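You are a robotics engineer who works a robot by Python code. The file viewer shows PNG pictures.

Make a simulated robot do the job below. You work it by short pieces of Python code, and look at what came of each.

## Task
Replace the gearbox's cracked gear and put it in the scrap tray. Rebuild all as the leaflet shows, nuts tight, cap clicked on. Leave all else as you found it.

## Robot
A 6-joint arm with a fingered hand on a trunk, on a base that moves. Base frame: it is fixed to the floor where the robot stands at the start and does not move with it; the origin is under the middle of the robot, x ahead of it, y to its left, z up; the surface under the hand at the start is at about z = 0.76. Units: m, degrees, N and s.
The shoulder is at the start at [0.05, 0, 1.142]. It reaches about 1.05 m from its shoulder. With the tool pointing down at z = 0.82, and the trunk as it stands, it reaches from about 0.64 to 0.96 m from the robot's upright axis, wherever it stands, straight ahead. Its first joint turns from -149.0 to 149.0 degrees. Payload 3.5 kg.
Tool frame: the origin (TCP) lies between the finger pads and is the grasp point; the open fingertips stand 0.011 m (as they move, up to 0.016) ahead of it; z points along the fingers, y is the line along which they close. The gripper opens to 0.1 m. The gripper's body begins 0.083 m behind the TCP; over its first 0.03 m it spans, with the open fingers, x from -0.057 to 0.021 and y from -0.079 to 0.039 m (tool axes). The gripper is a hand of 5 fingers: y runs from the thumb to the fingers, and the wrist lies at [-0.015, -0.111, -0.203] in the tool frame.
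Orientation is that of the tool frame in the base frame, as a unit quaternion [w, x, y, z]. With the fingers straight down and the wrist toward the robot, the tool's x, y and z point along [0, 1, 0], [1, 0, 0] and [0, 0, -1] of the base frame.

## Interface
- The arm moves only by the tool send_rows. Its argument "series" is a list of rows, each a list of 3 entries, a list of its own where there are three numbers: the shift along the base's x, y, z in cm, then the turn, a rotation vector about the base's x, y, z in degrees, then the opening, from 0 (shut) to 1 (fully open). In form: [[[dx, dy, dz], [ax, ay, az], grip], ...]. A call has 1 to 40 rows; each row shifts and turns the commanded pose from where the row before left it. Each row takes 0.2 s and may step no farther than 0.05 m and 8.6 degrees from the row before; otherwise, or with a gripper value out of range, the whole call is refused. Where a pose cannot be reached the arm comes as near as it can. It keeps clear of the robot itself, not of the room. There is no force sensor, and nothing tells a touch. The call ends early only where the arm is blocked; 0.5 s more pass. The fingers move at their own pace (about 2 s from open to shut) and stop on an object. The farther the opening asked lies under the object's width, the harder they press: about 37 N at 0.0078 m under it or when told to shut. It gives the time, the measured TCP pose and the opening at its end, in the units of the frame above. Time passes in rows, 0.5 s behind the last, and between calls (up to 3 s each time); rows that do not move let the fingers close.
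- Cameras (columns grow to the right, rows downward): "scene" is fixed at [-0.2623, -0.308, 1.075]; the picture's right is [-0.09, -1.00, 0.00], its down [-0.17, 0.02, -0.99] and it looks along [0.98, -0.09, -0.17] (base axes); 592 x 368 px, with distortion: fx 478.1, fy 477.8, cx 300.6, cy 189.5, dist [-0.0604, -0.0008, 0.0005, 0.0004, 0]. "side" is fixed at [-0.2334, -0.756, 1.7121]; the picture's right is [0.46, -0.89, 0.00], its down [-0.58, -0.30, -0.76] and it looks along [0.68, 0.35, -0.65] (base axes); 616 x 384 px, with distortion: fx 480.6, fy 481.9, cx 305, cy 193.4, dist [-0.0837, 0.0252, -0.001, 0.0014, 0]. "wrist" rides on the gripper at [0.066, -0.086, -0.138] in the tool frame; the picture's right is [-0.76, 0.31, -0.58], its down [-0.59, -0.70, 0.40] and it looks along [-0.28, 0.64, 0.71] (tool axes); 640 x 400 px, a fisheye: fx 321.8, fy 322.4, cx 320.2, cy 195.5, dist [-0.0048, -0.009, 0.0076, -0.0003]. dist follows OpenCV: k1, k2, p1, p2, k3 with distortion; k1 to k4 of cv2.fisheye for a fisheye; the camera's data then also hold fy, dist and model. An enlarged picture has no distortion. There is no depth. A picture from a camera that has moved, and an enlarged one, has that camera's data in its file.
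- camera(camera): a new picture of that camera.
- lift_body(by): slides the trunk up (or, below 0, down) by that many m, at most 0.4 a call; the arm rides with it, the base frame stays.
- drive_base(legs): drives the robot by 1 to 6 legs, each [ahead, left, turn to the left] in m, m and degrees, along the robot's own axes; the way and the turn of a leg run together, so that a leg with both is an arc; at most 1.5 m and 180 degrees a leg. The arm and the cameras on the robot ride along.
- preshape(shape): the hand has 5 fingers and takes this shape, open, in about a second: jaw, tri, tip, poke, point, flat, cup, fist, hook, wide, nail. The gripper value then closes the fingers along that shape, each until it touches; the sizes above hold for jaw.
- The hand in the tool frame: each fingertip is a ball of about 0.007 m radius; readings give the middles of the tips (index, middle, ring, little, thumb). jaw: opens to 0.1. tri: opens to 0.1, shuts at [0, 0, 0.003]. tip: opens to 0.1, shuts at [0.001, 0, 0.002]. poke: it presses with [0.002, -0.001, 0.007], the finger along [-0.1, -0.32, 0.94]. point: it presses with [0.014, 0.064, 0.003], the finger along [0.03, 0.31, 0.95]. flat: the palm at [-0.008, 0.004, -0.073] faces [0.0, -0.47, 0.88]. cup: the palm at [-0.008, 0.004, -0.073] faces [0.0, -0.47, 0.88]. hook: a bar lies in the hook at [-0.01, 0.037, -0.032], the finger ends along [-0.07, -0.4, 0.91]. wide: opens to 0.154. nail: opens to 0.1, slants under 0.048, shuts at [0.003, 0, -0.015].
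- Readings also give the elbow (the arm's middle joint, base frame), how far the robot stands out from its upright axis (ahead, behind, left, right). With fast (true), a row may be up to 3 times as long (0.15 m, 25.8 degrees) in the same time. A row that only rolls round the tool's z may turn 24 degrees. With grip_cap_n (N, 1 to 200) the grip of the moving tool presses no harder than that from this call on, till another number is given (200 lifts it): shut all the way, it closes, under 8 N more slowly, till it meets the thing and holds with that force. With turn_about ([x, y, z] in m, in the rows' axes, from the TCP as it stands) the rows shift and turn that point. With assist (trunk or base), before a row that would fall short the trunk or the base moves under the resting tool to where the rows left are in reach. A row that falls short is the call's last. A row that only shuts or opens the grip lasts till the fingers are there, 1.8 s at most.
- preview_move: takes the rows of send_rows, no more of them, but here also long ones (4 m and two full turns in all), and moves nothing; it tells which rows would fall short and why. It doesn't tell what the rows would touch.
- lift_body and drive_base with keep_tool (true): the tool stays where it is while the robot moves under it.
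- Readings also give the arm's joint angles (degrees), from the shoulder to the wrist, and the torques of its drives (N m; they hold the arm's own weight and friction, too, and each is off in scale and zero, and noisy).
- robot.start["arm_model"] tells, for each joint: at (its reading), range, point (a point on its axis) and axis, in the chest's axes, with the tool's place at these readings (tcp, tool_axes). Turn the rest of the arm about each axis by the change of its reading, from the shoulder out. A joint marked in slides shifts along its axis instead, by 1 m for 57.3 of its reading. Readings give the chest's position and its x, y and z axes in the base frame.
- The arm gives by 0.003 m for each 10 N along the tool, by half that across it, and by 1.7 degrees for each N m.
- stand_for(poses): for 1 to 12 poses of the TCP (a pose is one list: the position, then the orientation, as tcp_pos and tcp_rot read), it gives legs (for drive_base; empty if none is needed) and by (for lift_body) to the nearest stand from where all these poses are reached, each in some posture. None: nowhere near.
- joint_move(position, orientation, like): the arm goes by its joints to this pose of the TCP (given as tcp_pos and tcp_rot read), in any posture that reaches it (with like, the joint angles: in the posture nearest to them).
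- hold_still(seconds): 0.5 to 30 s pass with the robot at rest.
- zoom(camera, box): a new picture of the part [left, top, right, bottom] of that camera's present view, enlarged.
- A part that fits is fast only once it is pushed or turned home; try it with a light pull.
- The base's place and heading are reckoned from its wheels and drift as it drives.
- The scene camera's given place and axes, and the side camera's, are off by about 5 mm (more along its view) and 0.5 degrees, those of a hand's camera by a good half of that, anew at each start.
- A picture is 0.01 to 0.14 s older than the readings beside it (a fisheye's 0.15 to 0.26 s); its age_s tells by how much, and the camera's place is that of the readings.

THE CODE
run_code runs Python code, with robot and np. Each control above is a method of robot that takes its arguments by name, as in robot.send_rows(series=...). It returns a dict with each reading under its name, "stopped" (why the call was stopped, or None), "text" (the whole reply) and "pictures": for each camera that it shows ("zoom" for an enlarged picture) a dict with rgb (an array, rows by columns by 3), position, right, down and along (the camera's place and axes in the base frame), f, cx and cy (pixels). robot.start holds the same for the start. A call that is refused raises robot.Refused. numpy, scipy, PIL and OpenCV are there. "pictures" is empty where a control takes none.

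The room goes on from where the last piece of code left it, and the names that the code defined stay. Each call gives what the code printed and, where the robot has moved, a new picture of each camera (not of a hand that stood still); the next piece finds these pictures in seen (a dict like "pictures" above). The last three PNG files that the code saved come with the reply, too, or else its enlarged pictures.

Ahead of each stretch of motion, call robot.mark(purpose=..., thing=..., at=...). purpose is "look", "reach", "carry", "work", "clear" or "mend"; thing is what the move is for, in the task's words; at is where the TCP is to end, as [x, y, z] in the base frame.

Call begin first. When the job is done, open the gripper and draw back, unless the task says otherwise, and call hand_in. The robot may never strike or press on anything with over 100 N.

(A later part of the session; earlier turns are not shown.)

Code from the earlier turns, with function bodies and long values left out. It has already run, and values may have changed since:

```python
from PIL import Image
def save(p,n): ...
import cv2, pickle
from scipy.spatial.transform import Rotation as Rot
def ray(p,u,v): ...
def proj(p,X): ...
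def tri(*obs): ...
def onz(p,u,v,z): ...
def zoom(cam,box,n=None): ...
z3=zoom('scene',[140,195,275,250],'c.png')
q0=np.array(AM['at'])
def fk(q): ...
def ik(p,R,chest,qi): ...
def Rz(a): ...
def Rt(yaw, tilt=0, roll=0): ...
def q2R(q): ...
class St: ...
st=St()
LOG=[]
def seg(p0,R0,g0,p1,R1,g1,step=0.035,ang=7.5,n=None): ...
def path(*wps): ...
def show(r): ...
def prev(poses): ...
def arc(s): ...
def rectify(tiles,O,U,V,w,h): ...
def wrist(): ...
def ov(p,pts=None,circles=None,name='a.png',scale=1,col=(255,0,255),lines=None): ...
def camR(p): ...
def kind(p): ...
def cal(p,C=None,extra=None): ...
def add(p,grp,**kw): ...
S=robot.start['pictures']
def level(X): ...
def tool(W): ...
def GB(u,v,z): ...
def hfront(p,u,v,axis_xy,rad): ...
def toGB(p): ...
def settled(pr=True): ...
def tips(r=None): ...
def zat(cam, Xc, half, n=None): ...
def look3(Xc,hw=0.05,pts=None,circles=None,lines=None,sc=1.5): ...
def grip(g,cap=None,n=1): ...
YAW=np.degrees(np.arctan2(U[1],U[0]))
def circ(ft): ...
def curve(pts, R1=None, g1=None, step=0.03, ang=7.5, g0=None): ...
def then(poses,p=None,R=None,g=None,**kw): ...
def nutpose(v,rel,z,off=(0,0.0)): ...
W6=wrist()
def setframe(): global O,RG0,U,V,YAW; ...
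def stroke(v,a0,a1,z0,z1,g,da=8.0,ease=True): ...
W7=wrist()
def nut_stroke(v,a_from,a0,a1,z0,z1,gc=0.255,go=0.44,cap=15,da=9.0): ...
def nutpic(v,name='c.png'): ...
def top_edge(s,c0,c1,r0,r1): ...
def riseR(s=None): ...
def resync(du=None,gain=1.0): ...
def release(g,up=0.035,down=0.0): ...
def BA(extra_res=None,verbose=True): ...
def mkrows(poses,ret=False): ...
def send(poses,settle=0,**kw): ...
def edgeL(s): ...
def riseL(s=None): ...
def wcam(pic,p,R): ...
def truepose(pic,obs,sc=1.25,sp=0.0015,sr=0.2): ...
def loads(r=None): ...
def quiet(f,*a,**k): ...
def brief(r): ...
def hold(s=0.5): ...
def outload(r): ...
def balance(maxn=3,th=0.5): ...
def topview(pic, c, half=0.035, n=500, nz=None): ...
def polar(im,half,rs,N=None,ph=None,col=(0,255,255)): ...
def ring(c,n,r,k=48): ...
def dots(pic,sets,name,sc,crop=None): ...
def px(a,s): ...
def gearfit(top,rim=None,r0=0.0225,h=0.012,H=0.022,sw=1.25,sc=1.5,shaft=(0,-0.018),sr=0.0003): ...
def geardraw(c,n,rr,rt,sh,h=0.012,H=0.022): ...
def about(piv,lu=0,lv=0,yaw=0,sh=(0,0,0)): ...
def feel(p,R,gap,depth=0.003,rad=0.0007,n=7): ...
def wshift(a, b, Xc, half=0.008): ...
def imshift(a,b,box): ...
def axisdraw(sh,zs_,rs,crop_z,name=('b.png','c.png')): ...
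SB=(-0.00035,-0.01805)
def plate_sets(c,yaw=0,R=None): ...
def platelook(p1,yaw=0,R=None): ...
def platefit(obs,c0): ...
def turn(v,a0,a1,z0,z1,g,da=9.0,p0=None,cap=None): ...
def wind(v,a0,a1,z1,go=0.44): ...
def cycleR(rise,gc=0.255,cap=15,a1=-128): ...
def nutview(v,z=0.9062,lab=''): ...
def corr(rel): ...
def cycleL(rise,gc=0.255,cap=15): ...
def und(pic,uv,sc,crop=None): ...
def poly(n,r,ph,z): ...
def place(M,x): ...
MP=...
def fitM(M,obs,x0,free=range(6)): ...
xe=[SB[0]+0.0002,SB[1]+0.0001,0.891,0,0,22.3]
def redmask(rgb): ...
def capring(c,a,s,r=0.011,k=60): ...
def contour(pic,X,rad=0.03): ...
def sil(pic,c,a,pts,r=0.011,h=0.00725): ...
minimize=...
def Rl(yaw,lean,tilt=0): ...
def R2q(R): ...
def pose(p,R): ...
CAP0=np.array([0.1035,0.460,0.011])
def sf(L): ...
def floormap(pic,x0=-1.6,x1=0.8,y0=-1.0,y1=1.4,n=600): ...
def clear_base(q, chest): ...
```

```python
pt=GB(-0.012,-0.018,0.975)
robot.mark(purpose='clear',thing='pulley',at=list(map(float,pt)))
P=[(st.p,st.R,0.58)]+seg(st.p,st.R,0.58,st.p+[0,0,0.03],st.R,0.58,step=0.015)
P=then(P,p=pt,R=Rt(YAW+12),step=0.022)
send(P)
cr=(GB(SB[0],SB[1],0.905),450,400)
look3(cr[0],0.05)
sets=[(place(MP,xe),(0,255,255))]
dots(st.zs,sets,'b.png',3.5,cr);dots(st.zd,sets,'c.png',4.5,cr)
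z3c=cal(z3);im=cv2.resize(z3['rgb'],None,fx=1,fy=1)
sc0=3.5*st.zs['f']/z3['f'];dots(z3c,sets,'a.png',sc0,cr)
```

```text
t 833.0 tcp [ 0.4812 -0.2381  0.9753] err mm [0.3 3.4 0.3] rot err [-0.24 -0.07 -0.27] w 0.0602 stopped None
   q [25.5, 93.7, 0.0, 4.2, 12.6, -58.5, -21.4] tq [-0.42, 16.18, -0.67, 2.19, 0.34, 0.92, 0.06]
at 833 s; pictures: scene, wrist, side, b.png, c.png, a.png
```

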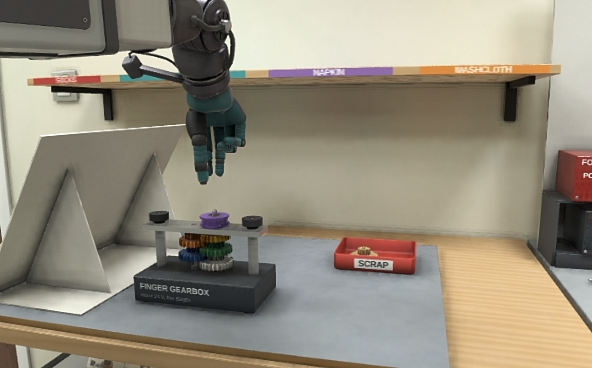

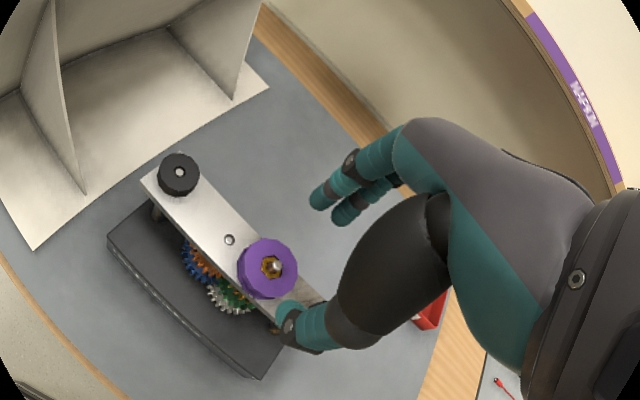

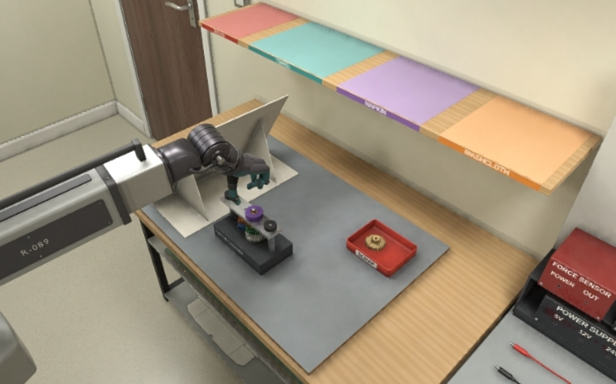

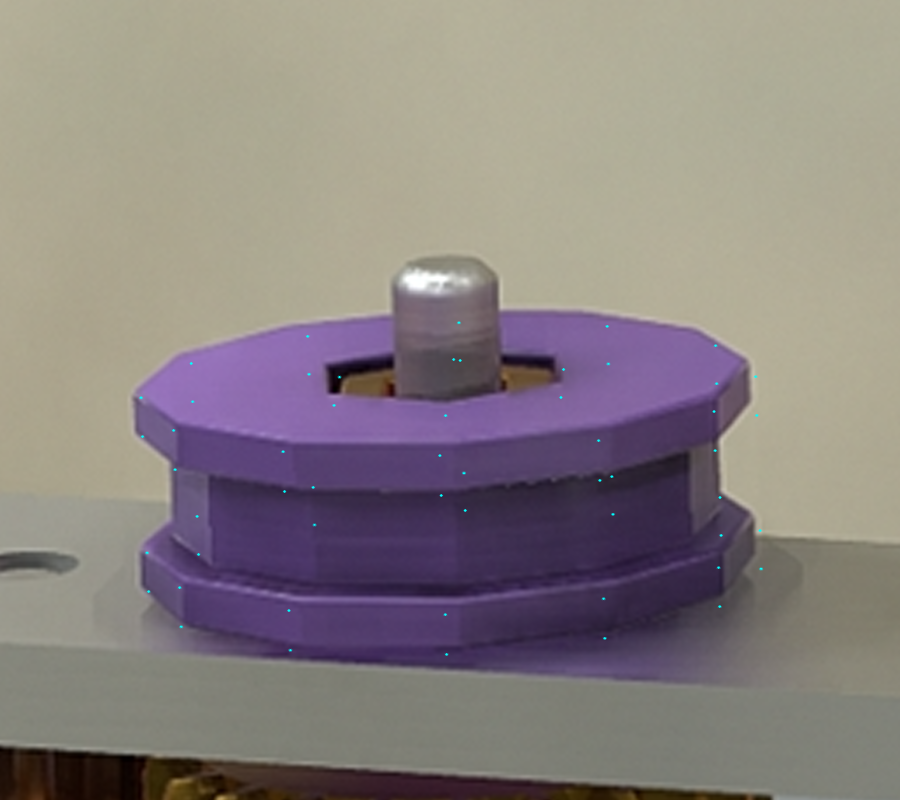

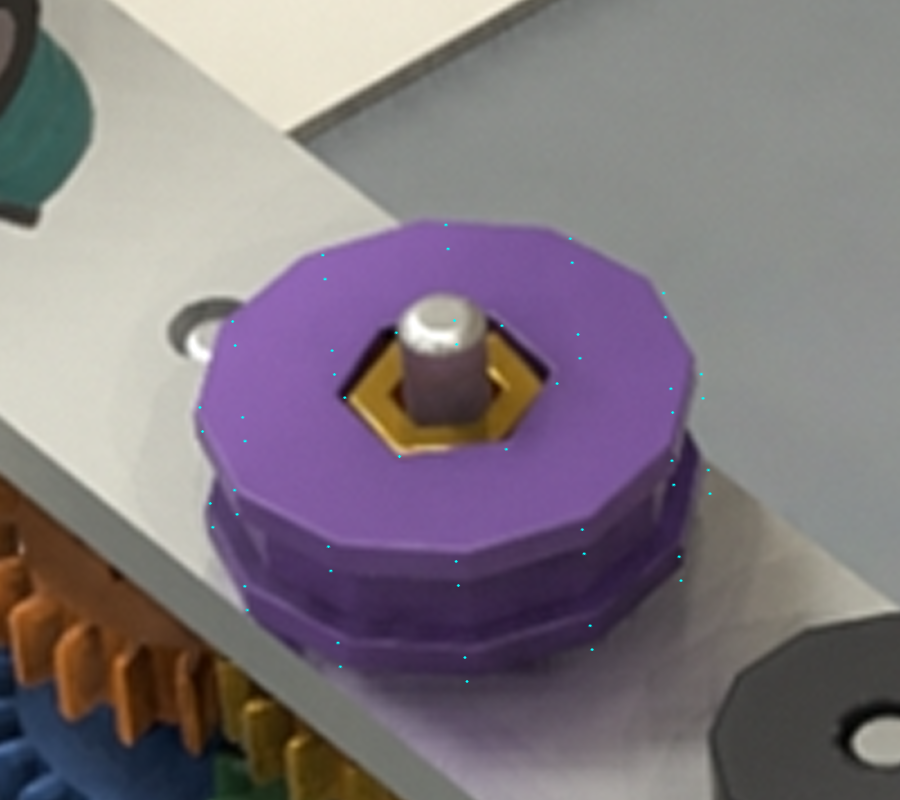

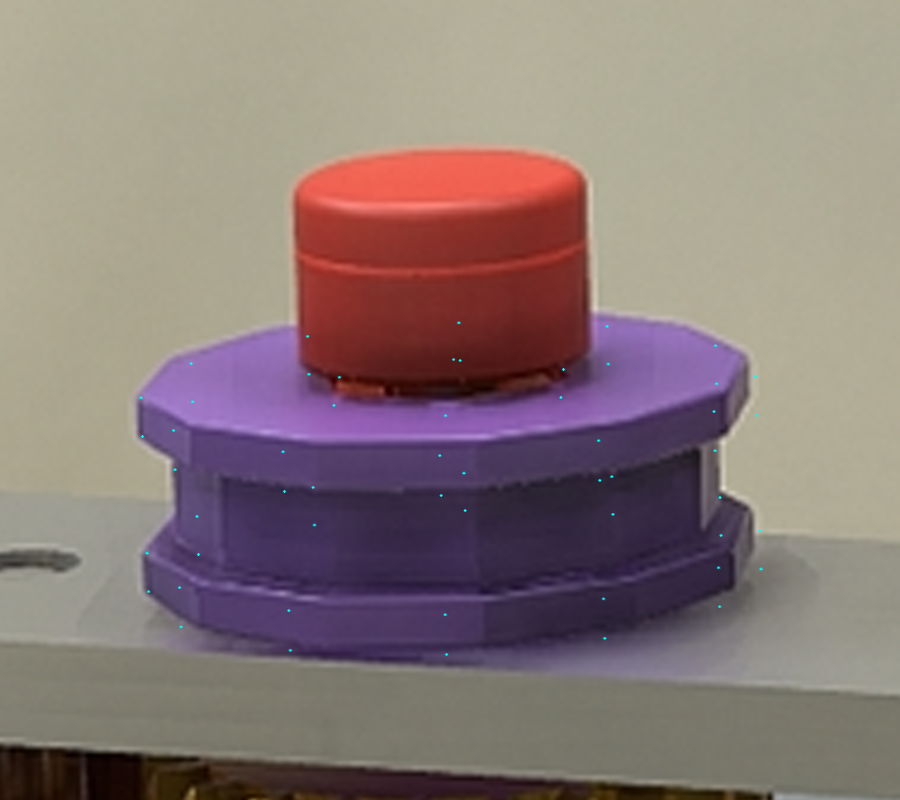

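```python
robot.mark(purpose='mend',thing='cap',at=[0.1035,0.46,0.013])
def sync(r):
    st.r=r;st.p=np.array(r['tcp_pos'],float);st.R=q2R(r['tcp_rot']);st.mp,st.mR=st.p.copy(),st.R.copy()
HOME=dict(st.r)
r=robot.drive_base(legs=[[-0.39,0.16,0]]);sync(r);print(r['text'])
print([k for k in r])
```

```text
t: 835.6
tcp_pos: [0.098, -0.0833, 0.9738]
tcp_rot: [0.001, 0.755, 0.656, 0.0]
width: 0.0602
shape: tri
fingertips: [[0.0091, 0.0357, 0.0041], [-0.0091, 0.0362, 0.0045], [-0.0242, -0.0176, -0.0412], [-0.0334, -0.0151, -0.0492], [0.0, -0.0372, 0.0021]]
joint angles: [25.5, 93.6, 0.0, 4.2, 12.6, -58.4, -21.4]
joint torques: [-0.43, 17.14, -0.61, 1.39, 0.34, 0.84, 0.02]
elbow: [-0.1034, -0.0385, 1.1712]
trunk travel left (down, up): [-0.637, 0.073]
robot x, y, heading: [-0.5606, 0.1619, -0.3]
stands out: [0.726, 0.31, 0.31, 0.31]
chest position: [-0.5594, 0.1629, 1.1421]
chest axes: [[0.9999, -0.012, 0.0002], [0.012, 0.9999, 0.0001], [-0.0002, -0.0001, 1.0]]
['stopped', 'text', 't', 'tcp_pos', 'tcp_rot', 'width', 'shape', 'fingertips', 'joint angles', 'joint torques', 'elbow', 'trunk travel left (down, up)', 'robot x, y, heading', 'stands out', 'chest position', 'chest axes', 'pictures']
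at 836 s; pictures: scene, wrist, side
```

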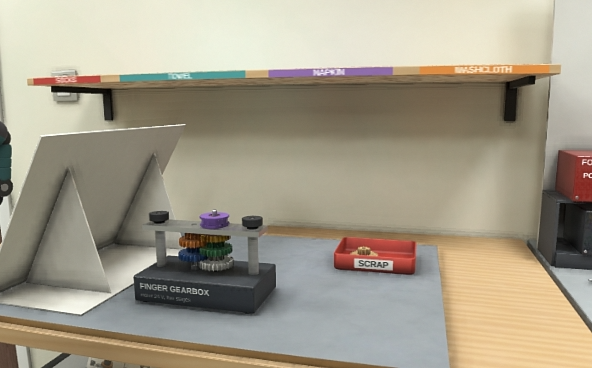

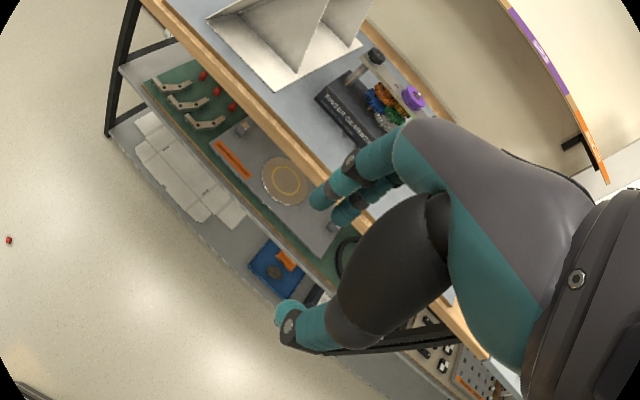

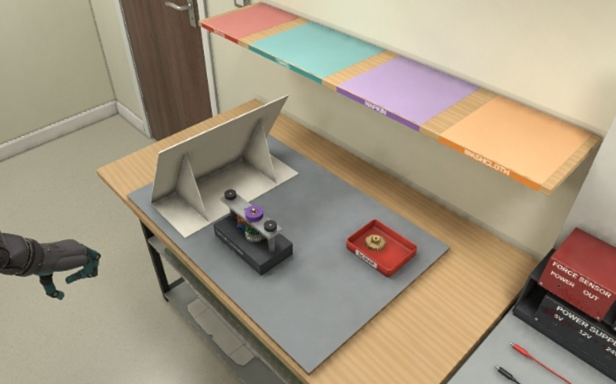

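```python
Wf=cal(wrist());zf=cal(zoom('wrist',[0,215,50,265],'a.png'))
pts=contour(zf,CAP0,0.08)
def capfit(obs,x0,free=(0,1,3),r=0.0108,h=0.0071):
    # x: centre xyz (mm), azimuth, elevation of the axis (deg)
    x0=np.array(x0,float);free=list(free)
    def unp(x):
        az,el=np.radians(x[3:5]);return x[:3]/1000,np.array([np.cos(az)*np.cos(el),np.sin(az)*np.cos(el),np.sin(el)])
    def f(y):
        x=x0.copy();x[free]=y;c,a=unp(x)
        e=np.concatenate([sil(p,c,a,q[::max(1,len(q)//150)],r,h)*np.linalg.norm(c-p['position'])/p['f']*1000 for p,q in obs])
        return np.sqrt(e**2+0.1**2).mean()
    s=minimize(f,x0[free],method='Powell',options=dict(xtol=1e-2,ftol=1e-5));x0[free]=s.x
    print('cap',x0.round(1),'res',round(s.fun,3));return unp(x0)
c0=onz(zf,*pts.mean(0),0.011);print(c0)
c,a=capfit([(zf,pts)],[*(c0*1000),99,0])
dots(zf,[(capring(c,a,-0.0071,k=24),(0,255,255)),(capring(c,a,0.0071,k=24),(255,255,0))],'a.png',4,(c,300,300))
RG=Rl(9.5,-35);pg=CAP0-0.10*RG[:,2]+[0,0,0.56]
P=curve([np.array([0.10,0.2,0.86]),pg],R1=RG,g1=0.6,step=0.045)
print(len(P));prev(P)
```

```text
[0.1115 0.4636 0.011 ]
cap [111.7 463.3  11.  100.3   0. ] res 0.455
17
every row is in reach
fingertips at the last pose, as now bent (base frame): [[0.146, 0.419, 0.656], [0.148, 0.405, 0.645], [0.102, 0.358, 0.674], [0.106, 0.347, 0.675], [0.075, 0.399, 0.652]]
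at 836 s; pictures: scene, wrist, side, a.png
```

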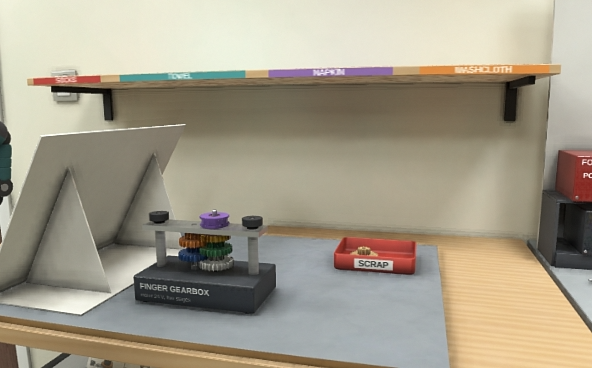

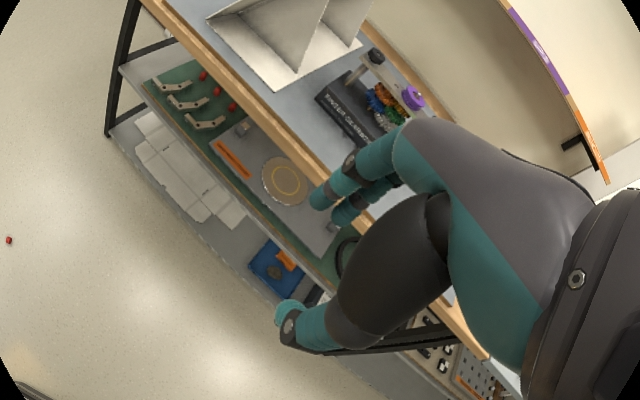

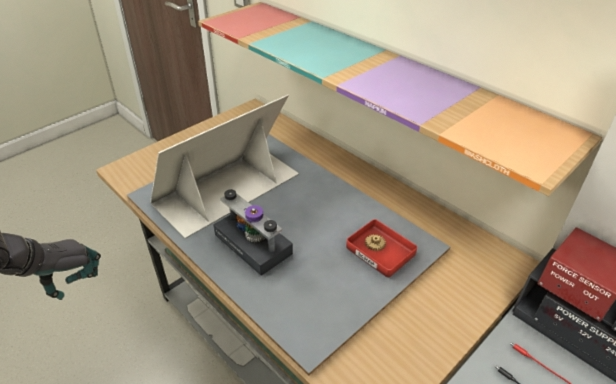

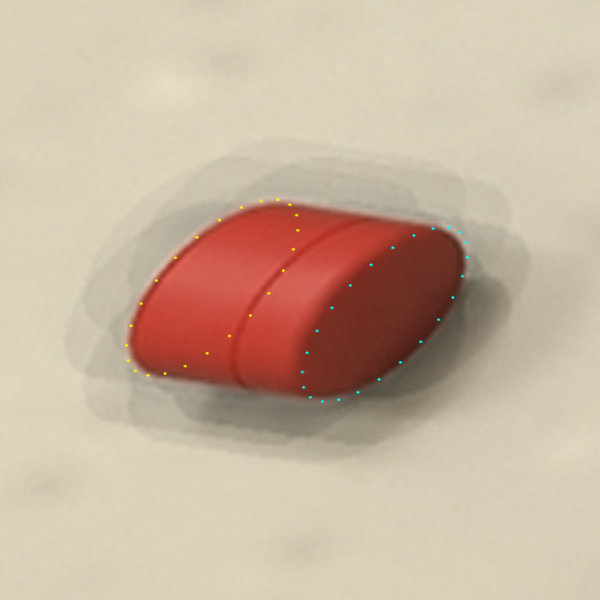

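```python
CAP0=c.copy();AZ=100.3
RG=Rl(AZ-90,-35);pg=CAP0-0.10*RG[:,2]+[0,0,0.56]
robot.mark(purpose='mend',thing='cap',at=list(map(float,CAP0+[0,0,0.002])))
send(curve([np.array([0.10,0.2,0.86]),pg],R1=RG,g1=0.6,step=0.045))
r=robot.preshape(shape='tip');st.r=r;st.g=1.0;print(r['fingertips'])
r=robot.lift_body(by=-0.4);sync(r);print(r['stopped'],r['tcp_pos'],r['t'])
assert not r['stopped']
r=robot.lift_body(by=-0.16);sync(r);print(r['text'])
```

```text
t 839.9 tcp [0.1187 0.4063 0.6535] err mm [-3.2 -0.6  0.6] rot err [-0.3  -0.09 -0.36] w 0.0614 stopped None
   q [-11.1, 59.1, 0.0, 9.4, 60.9, -31.1, -34.1] tq [-0.64, 16.34, -0.67, -13.48, 0.53, 0.36, -0.02]
[[0.0008, 0.055, -0.0015], [-0.0092, -0.0086, -0.0259], [-0.0242, -0.0176, -0.0412], [-0.0334, -0.0151, -0.0492], [0.0014, -0.0555, 0.003]]
None [0.1203, 0.4055, 0.2555] 845.8
t: 848.2
tcp_pos: [0.1197, 0.4051, 0.0954]
tcp_rot: [-0.228, 0.613, 0.731, 0.193]
width: 0.1001
shape: tip
fingertips: [[-0.0005, 0.0557, -0.0011], [-0.0083, -0.0115, -0.0319], [-0.0242, -0.0176, -0.0412], [-0.0334, -0.0151, -0.0492], [0.0002, -0.0579, 0.0022]]
joint angles: [-11.0, 59.4, 0.0, 9.2, 60.5, -31.3, -33.7]
joint torques: [-0.78, 16.23, -0.68, -13.2, 0.55, 0.37, 0.0]
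elbow: [-0.0543, 0.246, 0.3008]
trunk travel left (down, up): [-0.077, 0.633]
robot x, y, heading: [-0.5603, 0.1617, -0.3]
stands out: [0.742, 0.31, 0.31, 0.31]
chest position: [-0.561, 0.163, 0.5805]
chest axes: [[0.9999, -0.0119, 0.0006], [0.0119, 0.9999, -0.0009], [-0.0006, 0.0009, 1.0]]
at 848 s; pictures: scene, wrist, side
```

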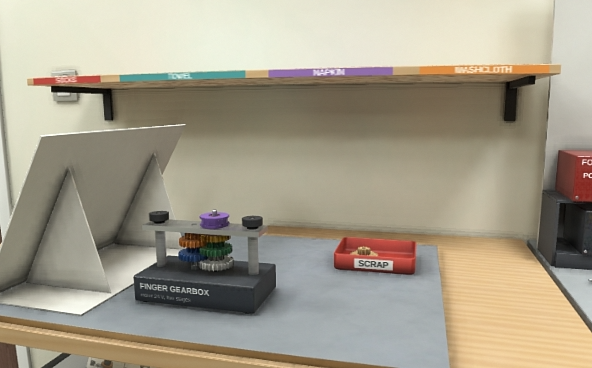

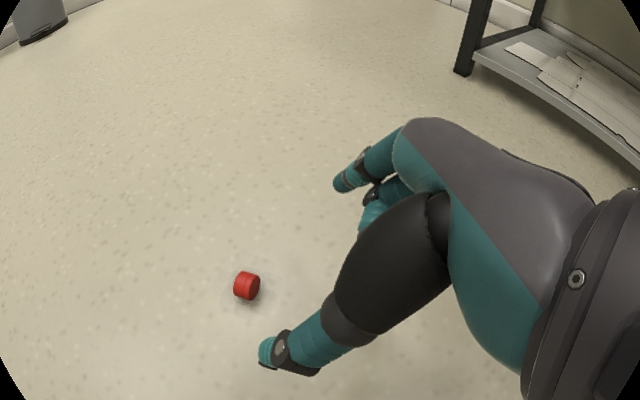

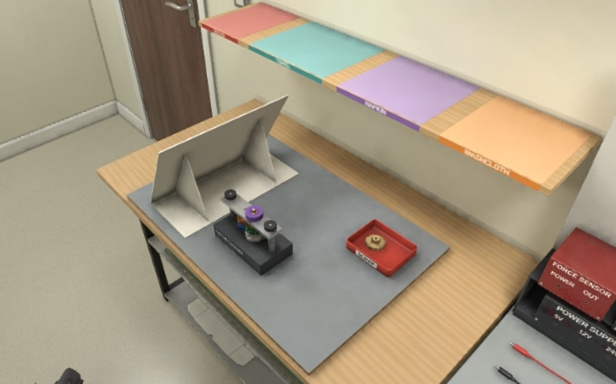

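```python
def capshot(c,hw=0.03):
    z=zat('wrist',c,hw);return z,contour(z,c,0.03)
def capdraw(z,c,a,name='a.png',sc=1.25,extra=[]):
    dots(z,[(capring(c,a,-0.0071,0.0108,k=36),(0,255,255)),(capring(c,a,0.0071,0.0108,k=36),(255,255,0))]+extra,name,sc)
settled(False);print(st.mp,st.p)
z1_,p1_=capshot(CAP0)
c0=onz(z1_,*p1_.mean(0),0.011)
c,a=capfit([(z1_,p1_)],[*(c0*1000),AZ,0])
c2,a2=capfit([(z1_,p1_)],[*(c0*1000),AZ,0],free=(0,1,2,3))
for r_,h_ in ((0.011,0.007),(0.011,0.00725),(0.0108,0.007)): capfit([(z1_,p1_)],[*(c0*1000),AZ,0],r=r_,h=h_)
capdraw(z1_,c,a)
```

```text
[0.1202 0.4056 0.0959] [0.1197 0.4051 0.0954]
cap [111.8 461.6  11.  100.5   0. ] res 0.233
cap [111.7 461.5  11.3 100.5   0. ] res 0.233
cap [111.8 461.6  11.   99.5   0. ] res 0.309
cap [111.8 461.6  11.  101.3   0. ] res 0.283
cap [111.8 461.7  11.  100.2   0. ] res 0.259
at 848 s; pictures: a.png
```

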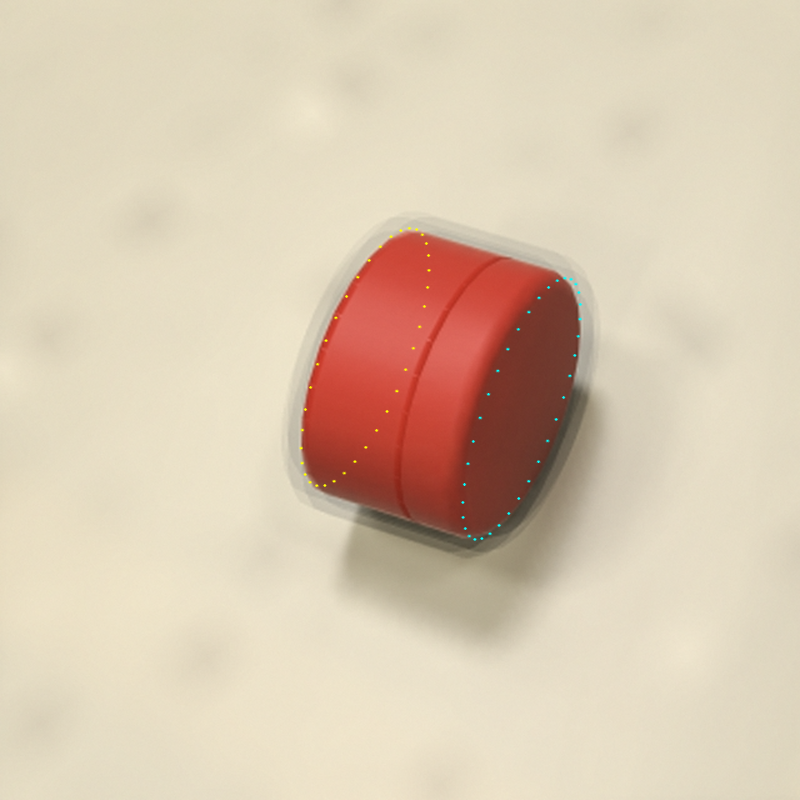

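```python
CAP0=c.copy();AZ=100.5;A0=a.copy()
RG=Rl(AZ-90,-35);TP=np.array([0.0005,0,0.0025])
pin=CAP0-0.001*A0
pg=pin-RG@TP
P=path(dict(p=pg-0.02*RG[:,2],R=RG,g=0.40,n=6),dict(p=pg,g=0.38,n=3))
send(P,settle=1)
hold();settled(False);T=tips();print(st.mp-st.p,st.r['fingertips'],st.r['width'],st.r['joint torques'])
z2_,p2_=capshot(CAP0,0.04)
c,a=capfit([(z2_,p2_)],[*(CAP0*1000),AZ,0])
c2,a2=capfit([(z2_,p2_)],[*(CAP0*1000),AZ,0],free=(0,1,2,3))
c3,a3=capfit([(z1_,p1_),(z2_,p2_)],[*(CAP0*1000),AZ,0],free=(0,1,2,3))
print('tips',T[[0,4]],'mid',T[[0,4]].mean(0))
capdraw(z2_,c,a,extra=[(T[[0,4]],(255,255,255))])
```

```text
t 850.6 tcp [0.1111 0.4601 0.0124] err mm [-1.2  1.2 -0.4] rot err [0.11 0.31 0.15] w 0.0377 stopped None
   q [-16.4, 53.7, 0.0, 12.2, 69.5, -25.7, -40.3] tq [-0.86, 16.0, -0.67, -14.47, 0.41, 0.44, -0.07]
[ 0.0003  0.0008 -0.001 ] [[-0.0007, 0.0261, 0.0036], [-0.0085, -0.012, -0.0334], [-0.0225, -0.0171, -0.0422], [-0.0332, -0.0161, -0.0498], [0.0012, -0.0259, 0.0026]] 0.0314 [-0.8, 14.74, -0.76, -14.33, 0.01, 0.1, -0.07]
cap [112.2 462.1  11.  107.4   0. ] res 0.533
cap [115.2 463.7   5.4 105.8   0. ] res 0.44
cap [111.7 461.5  11.7 103.8   0. ] res 0.495
tips [[0.1379 0.466  0.0083]
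 [0.0867 0.4574 0.0105]] mid [0.1123 0.4617 0.0094]
at 851 s; pictures: scene, wrist, side, a.png
```

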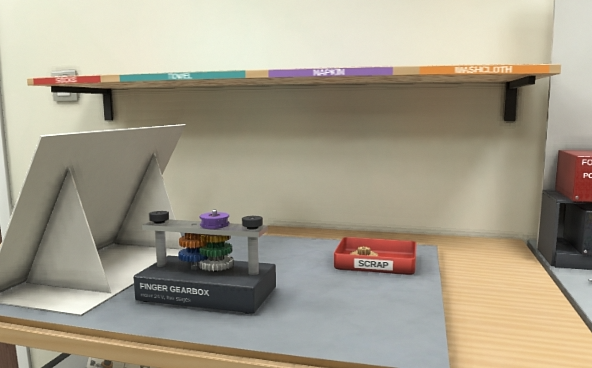

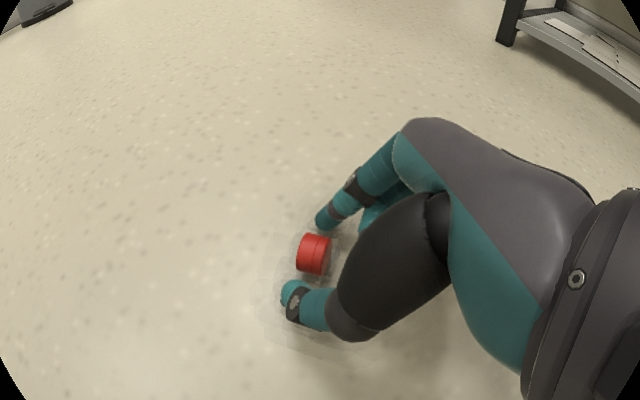

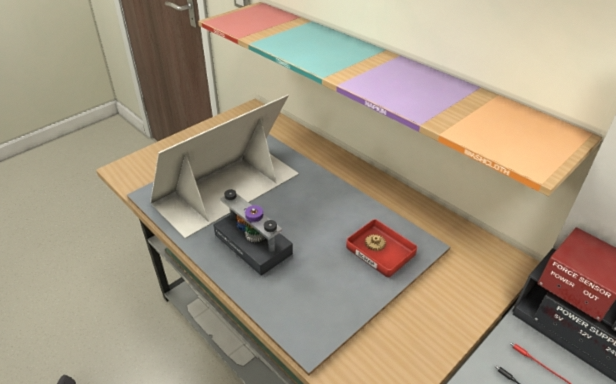

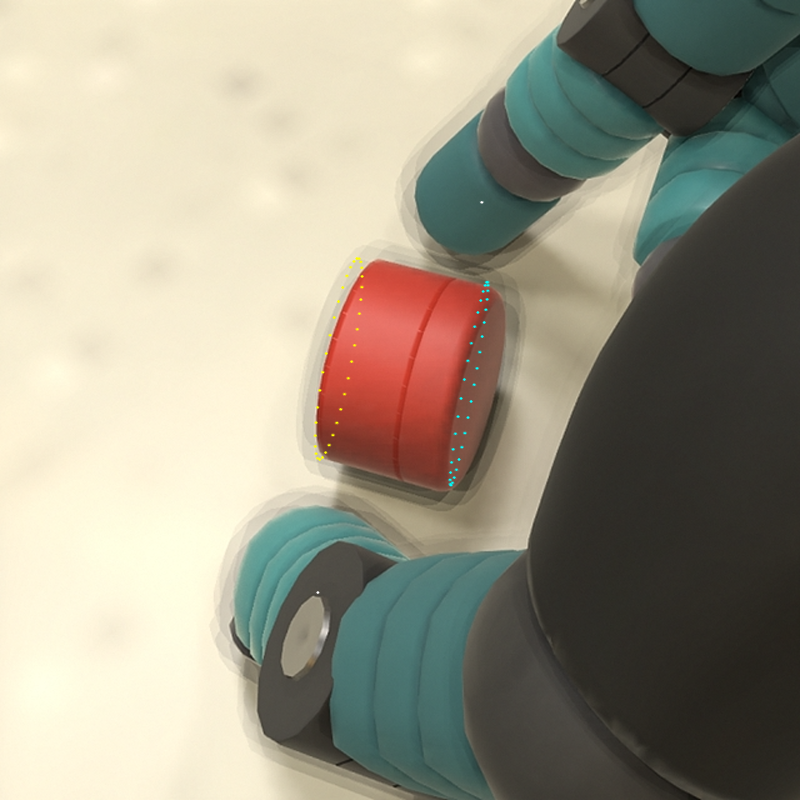

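```python
def redmask(rgb):
    x=rgb.astype(float);return (x[...,0]>45)&(x[...,0]>1.38*x[...,1])&(x[...,0]>1.45*x[...,2])
z2_,p2_=capshot(CAP0,0.04)
c,a=capfit([(z2_,p2_)],[*(CAP0*1000),AZ,0])
c2,a2=capfit([(z2_,p2_)],[*(CAP0*1000),AZ,0],free=(0,1,2,3))
c3,a3=capfit([(z1_,p1_),(z2_,p2_)],[*(CAP0*1000),AZ,0],free=(0,1,2,3))
def ballring(pic,X,r=0.007):
    d=X-pic['position'];d/=np.linalg.norm(d);return capring(X,d,0,r,24)
capdraw(z2_,c,a,extra=[(ballring(z2_,T[0]),(255,255,255)),(ballring(z2_,T[4]),(255,255,255))])
zz=zat('wrist',CAP0,0.09);ov(zz,None,None,'b.png',1.25)
print(st.r['text']);print(LOG[-1][3]['text'])
```

```text
cap [111.8 461.1  11.  100.6   0. ] res 0.255
cap [110.8 460.6  13.  101.2   0. ] res 0.229
cap [111.2 460.9  12.4 100.8   0. ] res 0.255
t: 851.1
tcp_pos: [0.1126, 0.4601, 0.0113]
tcp_rot: [-0.234, 0.61, 0.733, 0.192]
width: 0.0314
shape: tip
fingertips: [[-0.0007, 0.0261, 0.0036], [-0.0085, -0.012, -0.0334], [-0.0225, -0.0171, -0.0422], [-0.0332, -0.0161, -0.0498], [0.0012, -0.0259, 0.0026]]
joint angles: [-16.4, 53.7, 0.0, 12.2, 69.4, -25.6, -40.3]
joint torques: [-0.8, 14.74, -0.76, -14.33, 0.01, 0.1, -0.07]
elbow: [-0.0508, 0.2893, 0.2269]
trunk travel left (down, up): [-0.077, 0.633]
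robot x, y, heading: [-0.5603, 0.1617, -0.3]
stands out: [0.723, 0.31, 0.324, 0.31]
chest position: [-0.5611, 0.1631, 0.5805]
chest axes: [[0.9999, -0.0119, 0.0008], [0.0119, 0.9999, -0.001], [-0.0008, 0.001, 1.0]]
t: 850.6
tcp_pos: [0.1111, 0.4601, 0.0124]
tcp_rot: [-0.234, 0.609, 0.733, 0.191]
width: 0.0377
shape: tip
fingertips: [[0.0009, 0.0277, 0.004], [-0.0096, -0.0127, -0.0359], [-0.0231, -0.0179, -0.0447], [-0.0319, -0.0156, -0.0514], [0.0006, -0.0258, 0.0022]]
joint angles: [-16.4, 53.7, 0.0, 12.2, 69.5, -25.7, -40.3]
joint torques: [-0.86, 16.0, -0.67, -14.47, 0.41, 0.44, -0.07]
elbow: [-0.0508, 0.2893, 0.2269]
joints allow a turn about the tool's z of: [0.0, -80.0]
trunk travel left (down, up): [-0.077, 0.633]
robot x, y, heading: [-0.5603, 0.1617, -0.3]
stands out: [0.723, 0.31, 0.325, 0.31]
chest position: [-0.561, 0.1631, 0.5804]
chest axes: [[0.9999, -0.0119, 0.0007], [0.0119, 0.9999, -0.001], [-0.0007, 0.001, 1.0]]
at 852 s; pictures: a.png, b.png
```

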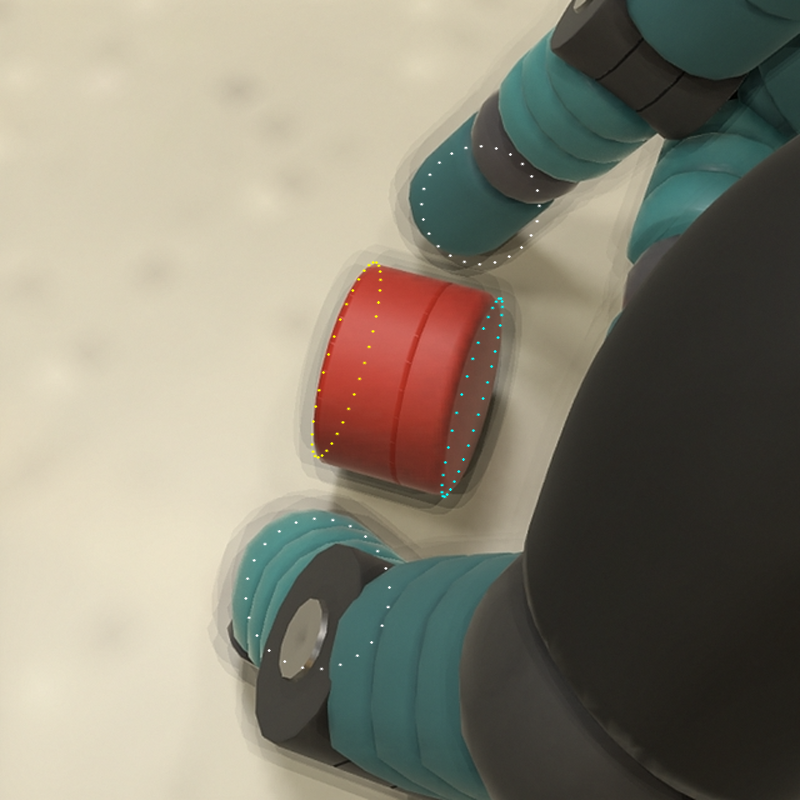

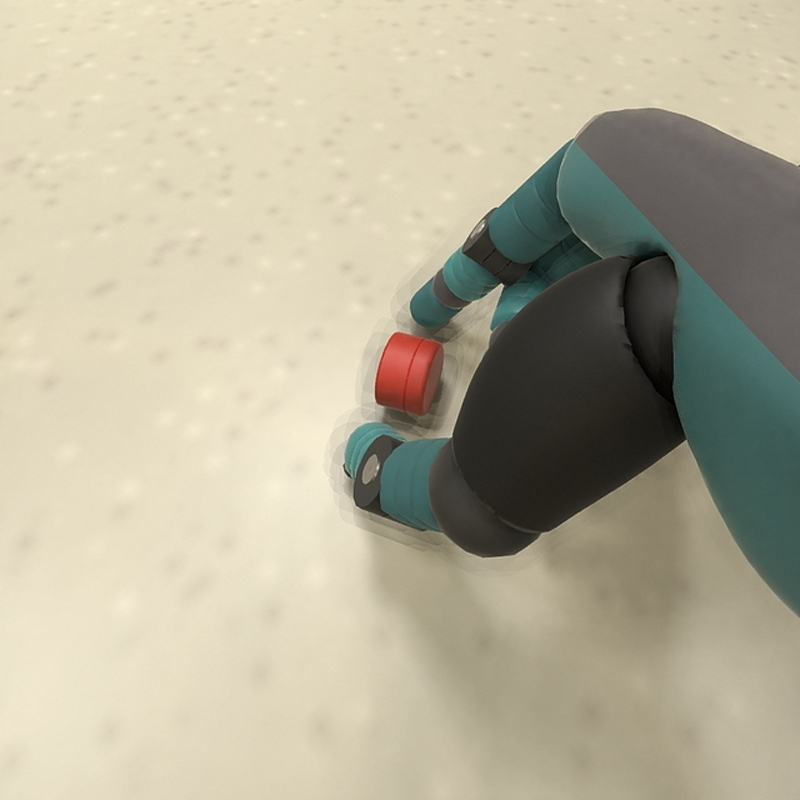

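```python
p=st.p+[0,0,0.002]-0.0012*A0
r=send([(p,st.R,0.30),(p,st.R,0.195),(p,st.R,0.195)],grip_cap_n=2)
print(r['fingertips'])
hold();settled(False);T=tips();print(st.mp-st.p,st.r['fingertips'],st.r['width'],st.r['joint torques'])
z3_,p3_=capshot(CAP0,0.04)
c,a=capfit([(z3_,p3_)],[*(CAP0*1000),AZ,0])
print('tips',T[[0,4]],'mid',T[[0,4]].mean(0))
capdraw(z3_,c,a,extra=[(ballring(z3_,T[0]),(255,255,255)),(ballring(z3_,T[4]),(255,255,255))])
```

```text
t 854.0 tcp [0.1114 0.4602 0.0128] err mm [-1.1  2.5 -2. ] rot err [0.1  0.18 0.02] w 0.0202 stopped None
   q [-16.3, 53.8, 0.0, 12.2, 69.5, -25.7, -40.5] tq [-0.79, 16.85, -0.6, -15.29, 0.4, 0.21, 0.04]
[[0.0008, 0.0168, 0.0044], [-0.0081, -0.012, -0.0319], [-0.0234, -0.0158, -0.0414], [-0.0331, -0.015, -0.0476], [0.0004, -0.0182, 0.0029]]
[-0.0022  0.0009 -0.0023] [[0.0008, 0.0168, 0.0044], [-0.0081, -0.012, -0.0319], [-0.0234, -0.0158, -0.0414], [-0.0331, -0.015, -0.0476], [0.0004, -0.0182, 0.0029]] 0.0202 [-0.72, 16.92, -0.65, -15.43, 0.39, 0.2, 0.01]
cap [110.2 460.2  11.  103.    0. ] res 0.524
tips [[0.1262 0.4648 0.0093]
 [0.092  0.4572 0.0104]] mid [0.1091 0.461  0.0098]
at 855 s; pictures: scene, wrist, side, a.png
```

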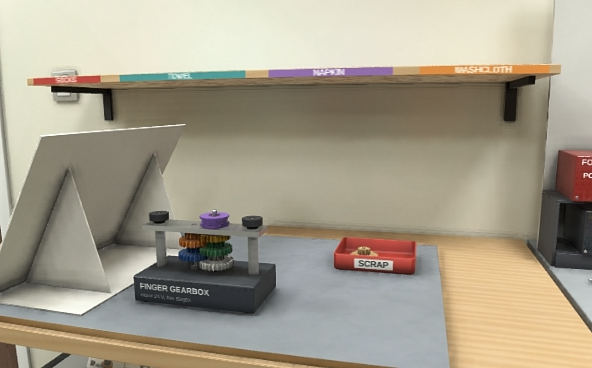

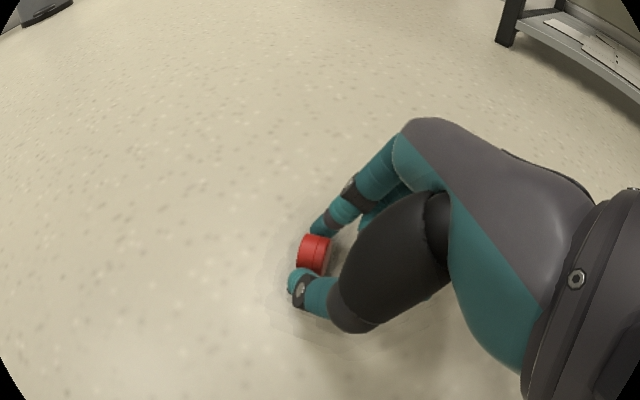

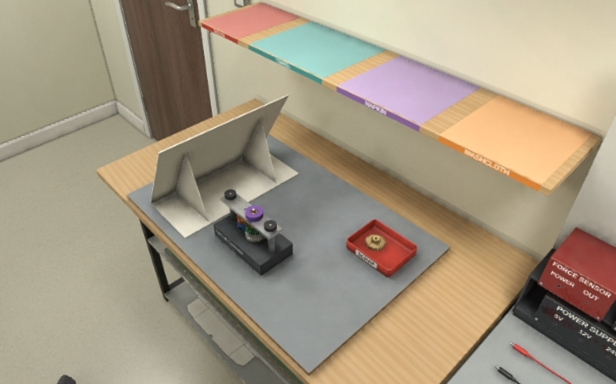

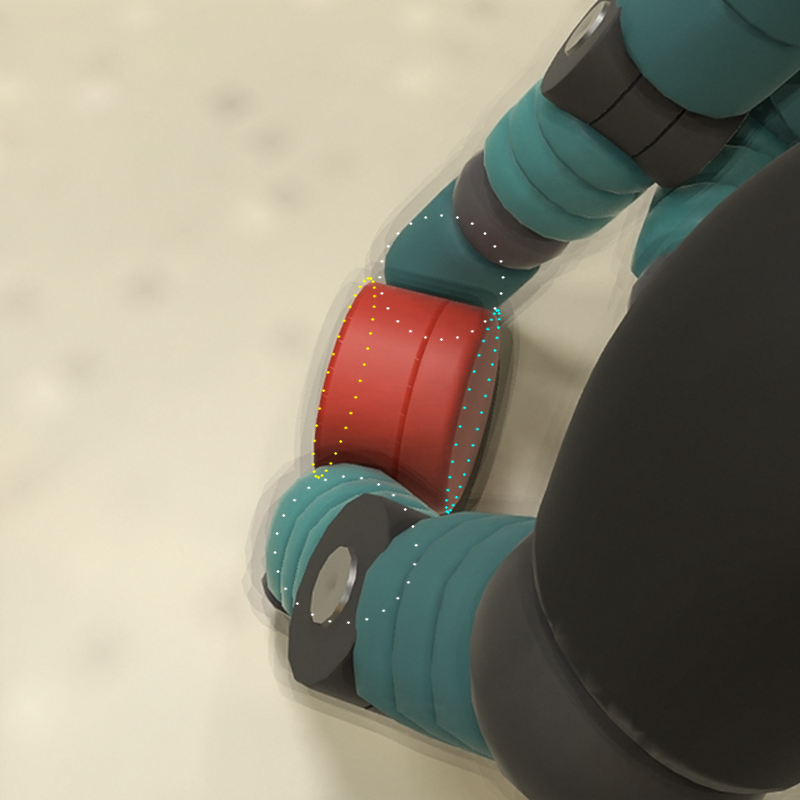

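```python
TP=np.array([0.0006,-0.0007,0.0035])
pv=st.p+st.R@TP
def rollpath(pv0,pv1,l0,l1,n,bump=0.008,g=None):
    P=[]
    for k in range(1,n+1):
        t=k/n;f=0.5*t+0.5*(3*t*t-2*t**3);R=Rl(AZ-90,l0+(l1-l0)*f)
        P.append((pv0+(pv1-pv0)*f+[0,0,bump*np.sin(np.pi*t)]-R@TP,R,st.g if g is None else g))
    return P
P=[(st.p+[0,0,0.004],st.R,st.g)]+rollpath(pv+[0,0,0.005],pv+[0,0,0.003],-35,50,15)
prev(P);print(pv)
```

```text
every row is in reach
fingertips at the last pose, as now bent (base frame): [[0.129, 0.465, 0.013], [0.096, 0.48, 0.044], [0.093, 0.478, 0.06], [0.094, 0.477, 0.073], [0.094, 0.459, 0.014]]
[0.1114 0.46   0.0123]
at 855 s; pictures: scene, wrist, side
```

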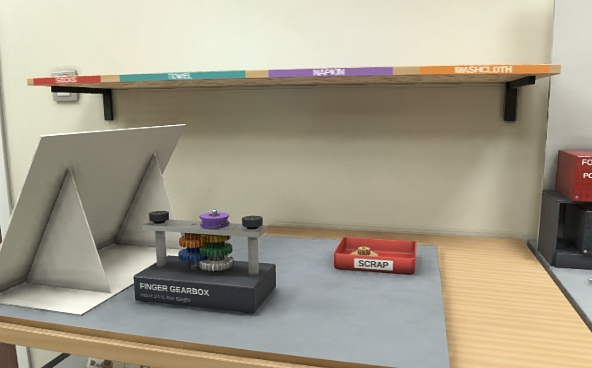

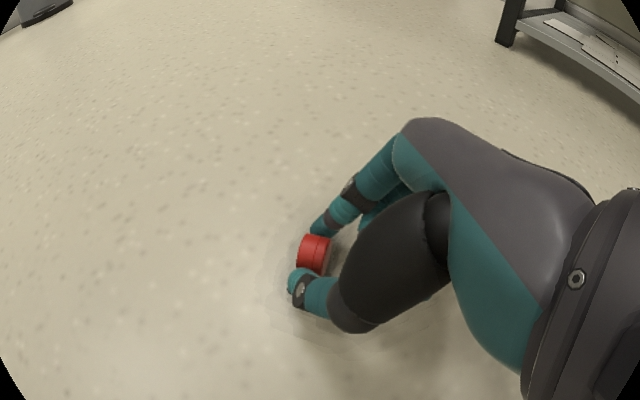

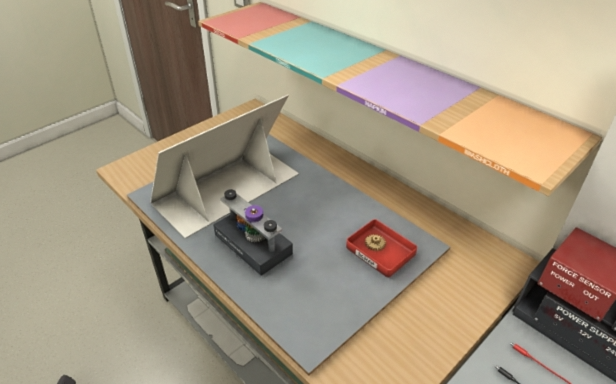

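```python
robot.mark(purpose='mend',thing='cap',at=list(map(float,P[-1][0]-[0,0,0.005])))
send(P,settle=1)
hold();settled(False);T=tips();print(st.mp-st.p,st.r['fingertips'],st.r['width'],st.r['joint torques'])
cm=T[[0,4]].mean(0);print('tips',T[[0,4]],'mid',cm)
z4_,p4_=capshot(cm,0.04)
c,a=capfit([(z4_,p4_)],[*(cm*1000),AZ,-85],free=(1,2,4))
capdraw(z4_,c,a,extra=[(ballring(z4_,T[0]),(255,255,255)),(ballring(z4_,T[4]),(255,255,255))])
```

```text
t 858.0 tcp [0.1121 0.465  0.0144] err mm [ 0.5  2.6 -3.6] rot err [ 0.34  0.26 -0.21] w 0.0202 stopped None
   q [-41.8, 57.0, 0.0, 16.7, -68.6, -63.0, 50.9] tq [-0.64, 19.01, -0.56, -15.06, -0.93, -0.3, 0.03]
[-0.0001  0.0023 -0.0042] [[0.0008, 0.0168, 0.0044], [-0.0081, -0.012, -0.0319], [-0.0234, -0.0158, -0.0414], [-0.0331, -0.015, -0.0476], [0.0004, -0.0182, 0.0029]] 0.0202 [-0.58, 19.0, -0.69, -14.5, -0.82, -0.21, 0.07]
tips [[0.1286 0.4649 0.0103]
 [0.094  0.4595 0.0117]] mid [0.1113 0.4622 0.011 ]
cap [111.3 465.2  12.8 100.5 -81.2] res 0.665
at 859 s; pictures: scene, wrist, side, a.png
```

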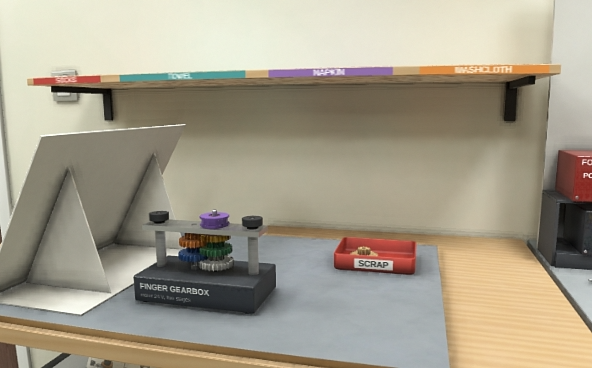

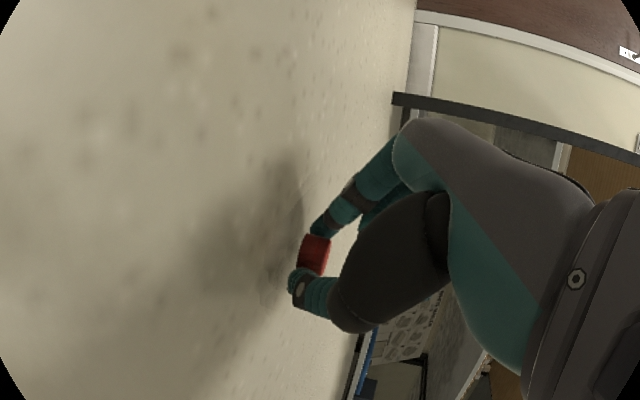

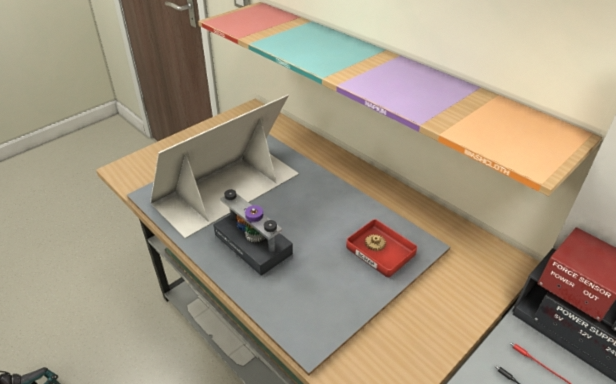

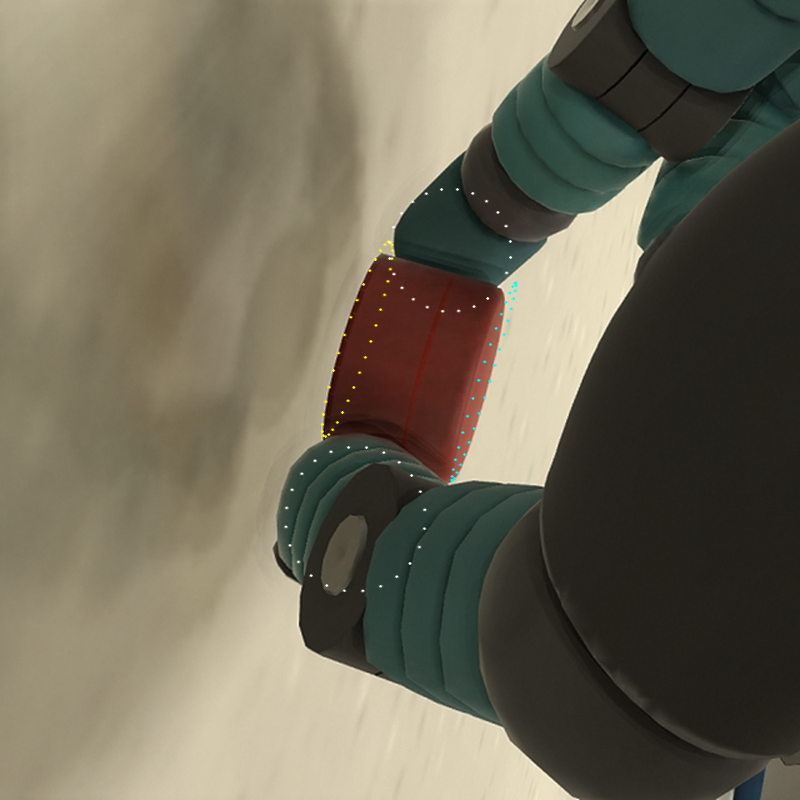

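```python
p=st.p-[0,0,0.0025]
robot.mark(purpose='mend',thing='cap',at=list(map(float,p)))
CU=np.array([c[0],0.4635,0.0072])
RU=Rt(15,tilt=0.8)
P=[(p,st.R,st.g),(p,st.R,st.g),(p,st.R,0.40)]
P=then(P,p=p+[0,0,0.016],n=2)
P=then(P,p=np.array([CU[0],CU[1],0.045]),R=RU,g=0.7,ang=7.5)
send(P)
r=robot.preshape(shape='tri');st.r=r;st.g=1.0
hold();settled(False);print(st.mp-st.p,st.r['joint angles'],st.r['joint torques'])
z5_,p5_=capshot(CU,0.04)
c0=onz(z5_,*p5_.mean(0),0.0072)
c,a=capfit([(z5_,p5_)],[*(c0*1000),AZ,-90],free=(0,1))
capdraw(z5_,c,a)
```

```text
t 861.7 tcp [0.1113 0.4656 0.0435] err mm [ 0.   2.1 -1.5] rot err [-0.45  0.09  0.28] w 0.0694 stopped None
   q [-27.4, 59.9, 0.0, 10.7, -18.0, -23.9, 25.6] tq [-0.6, 16.79, -0.68, -12.81, -0.09, 0.99, 0.06]
[-0.0014  0.0007 -0.0013] [-27.3, 59.8, 0.0, 10.7, -17.4, -23.5, 25.3] [-0.81, 17.26, -0.64, -13.2, -0.15, 0.94, 0.06]
cap [109.9 462.4   7.2 100.5 -90. ] res 0.213
at 863 s; pictures: scene, wrist, side, a.png
```

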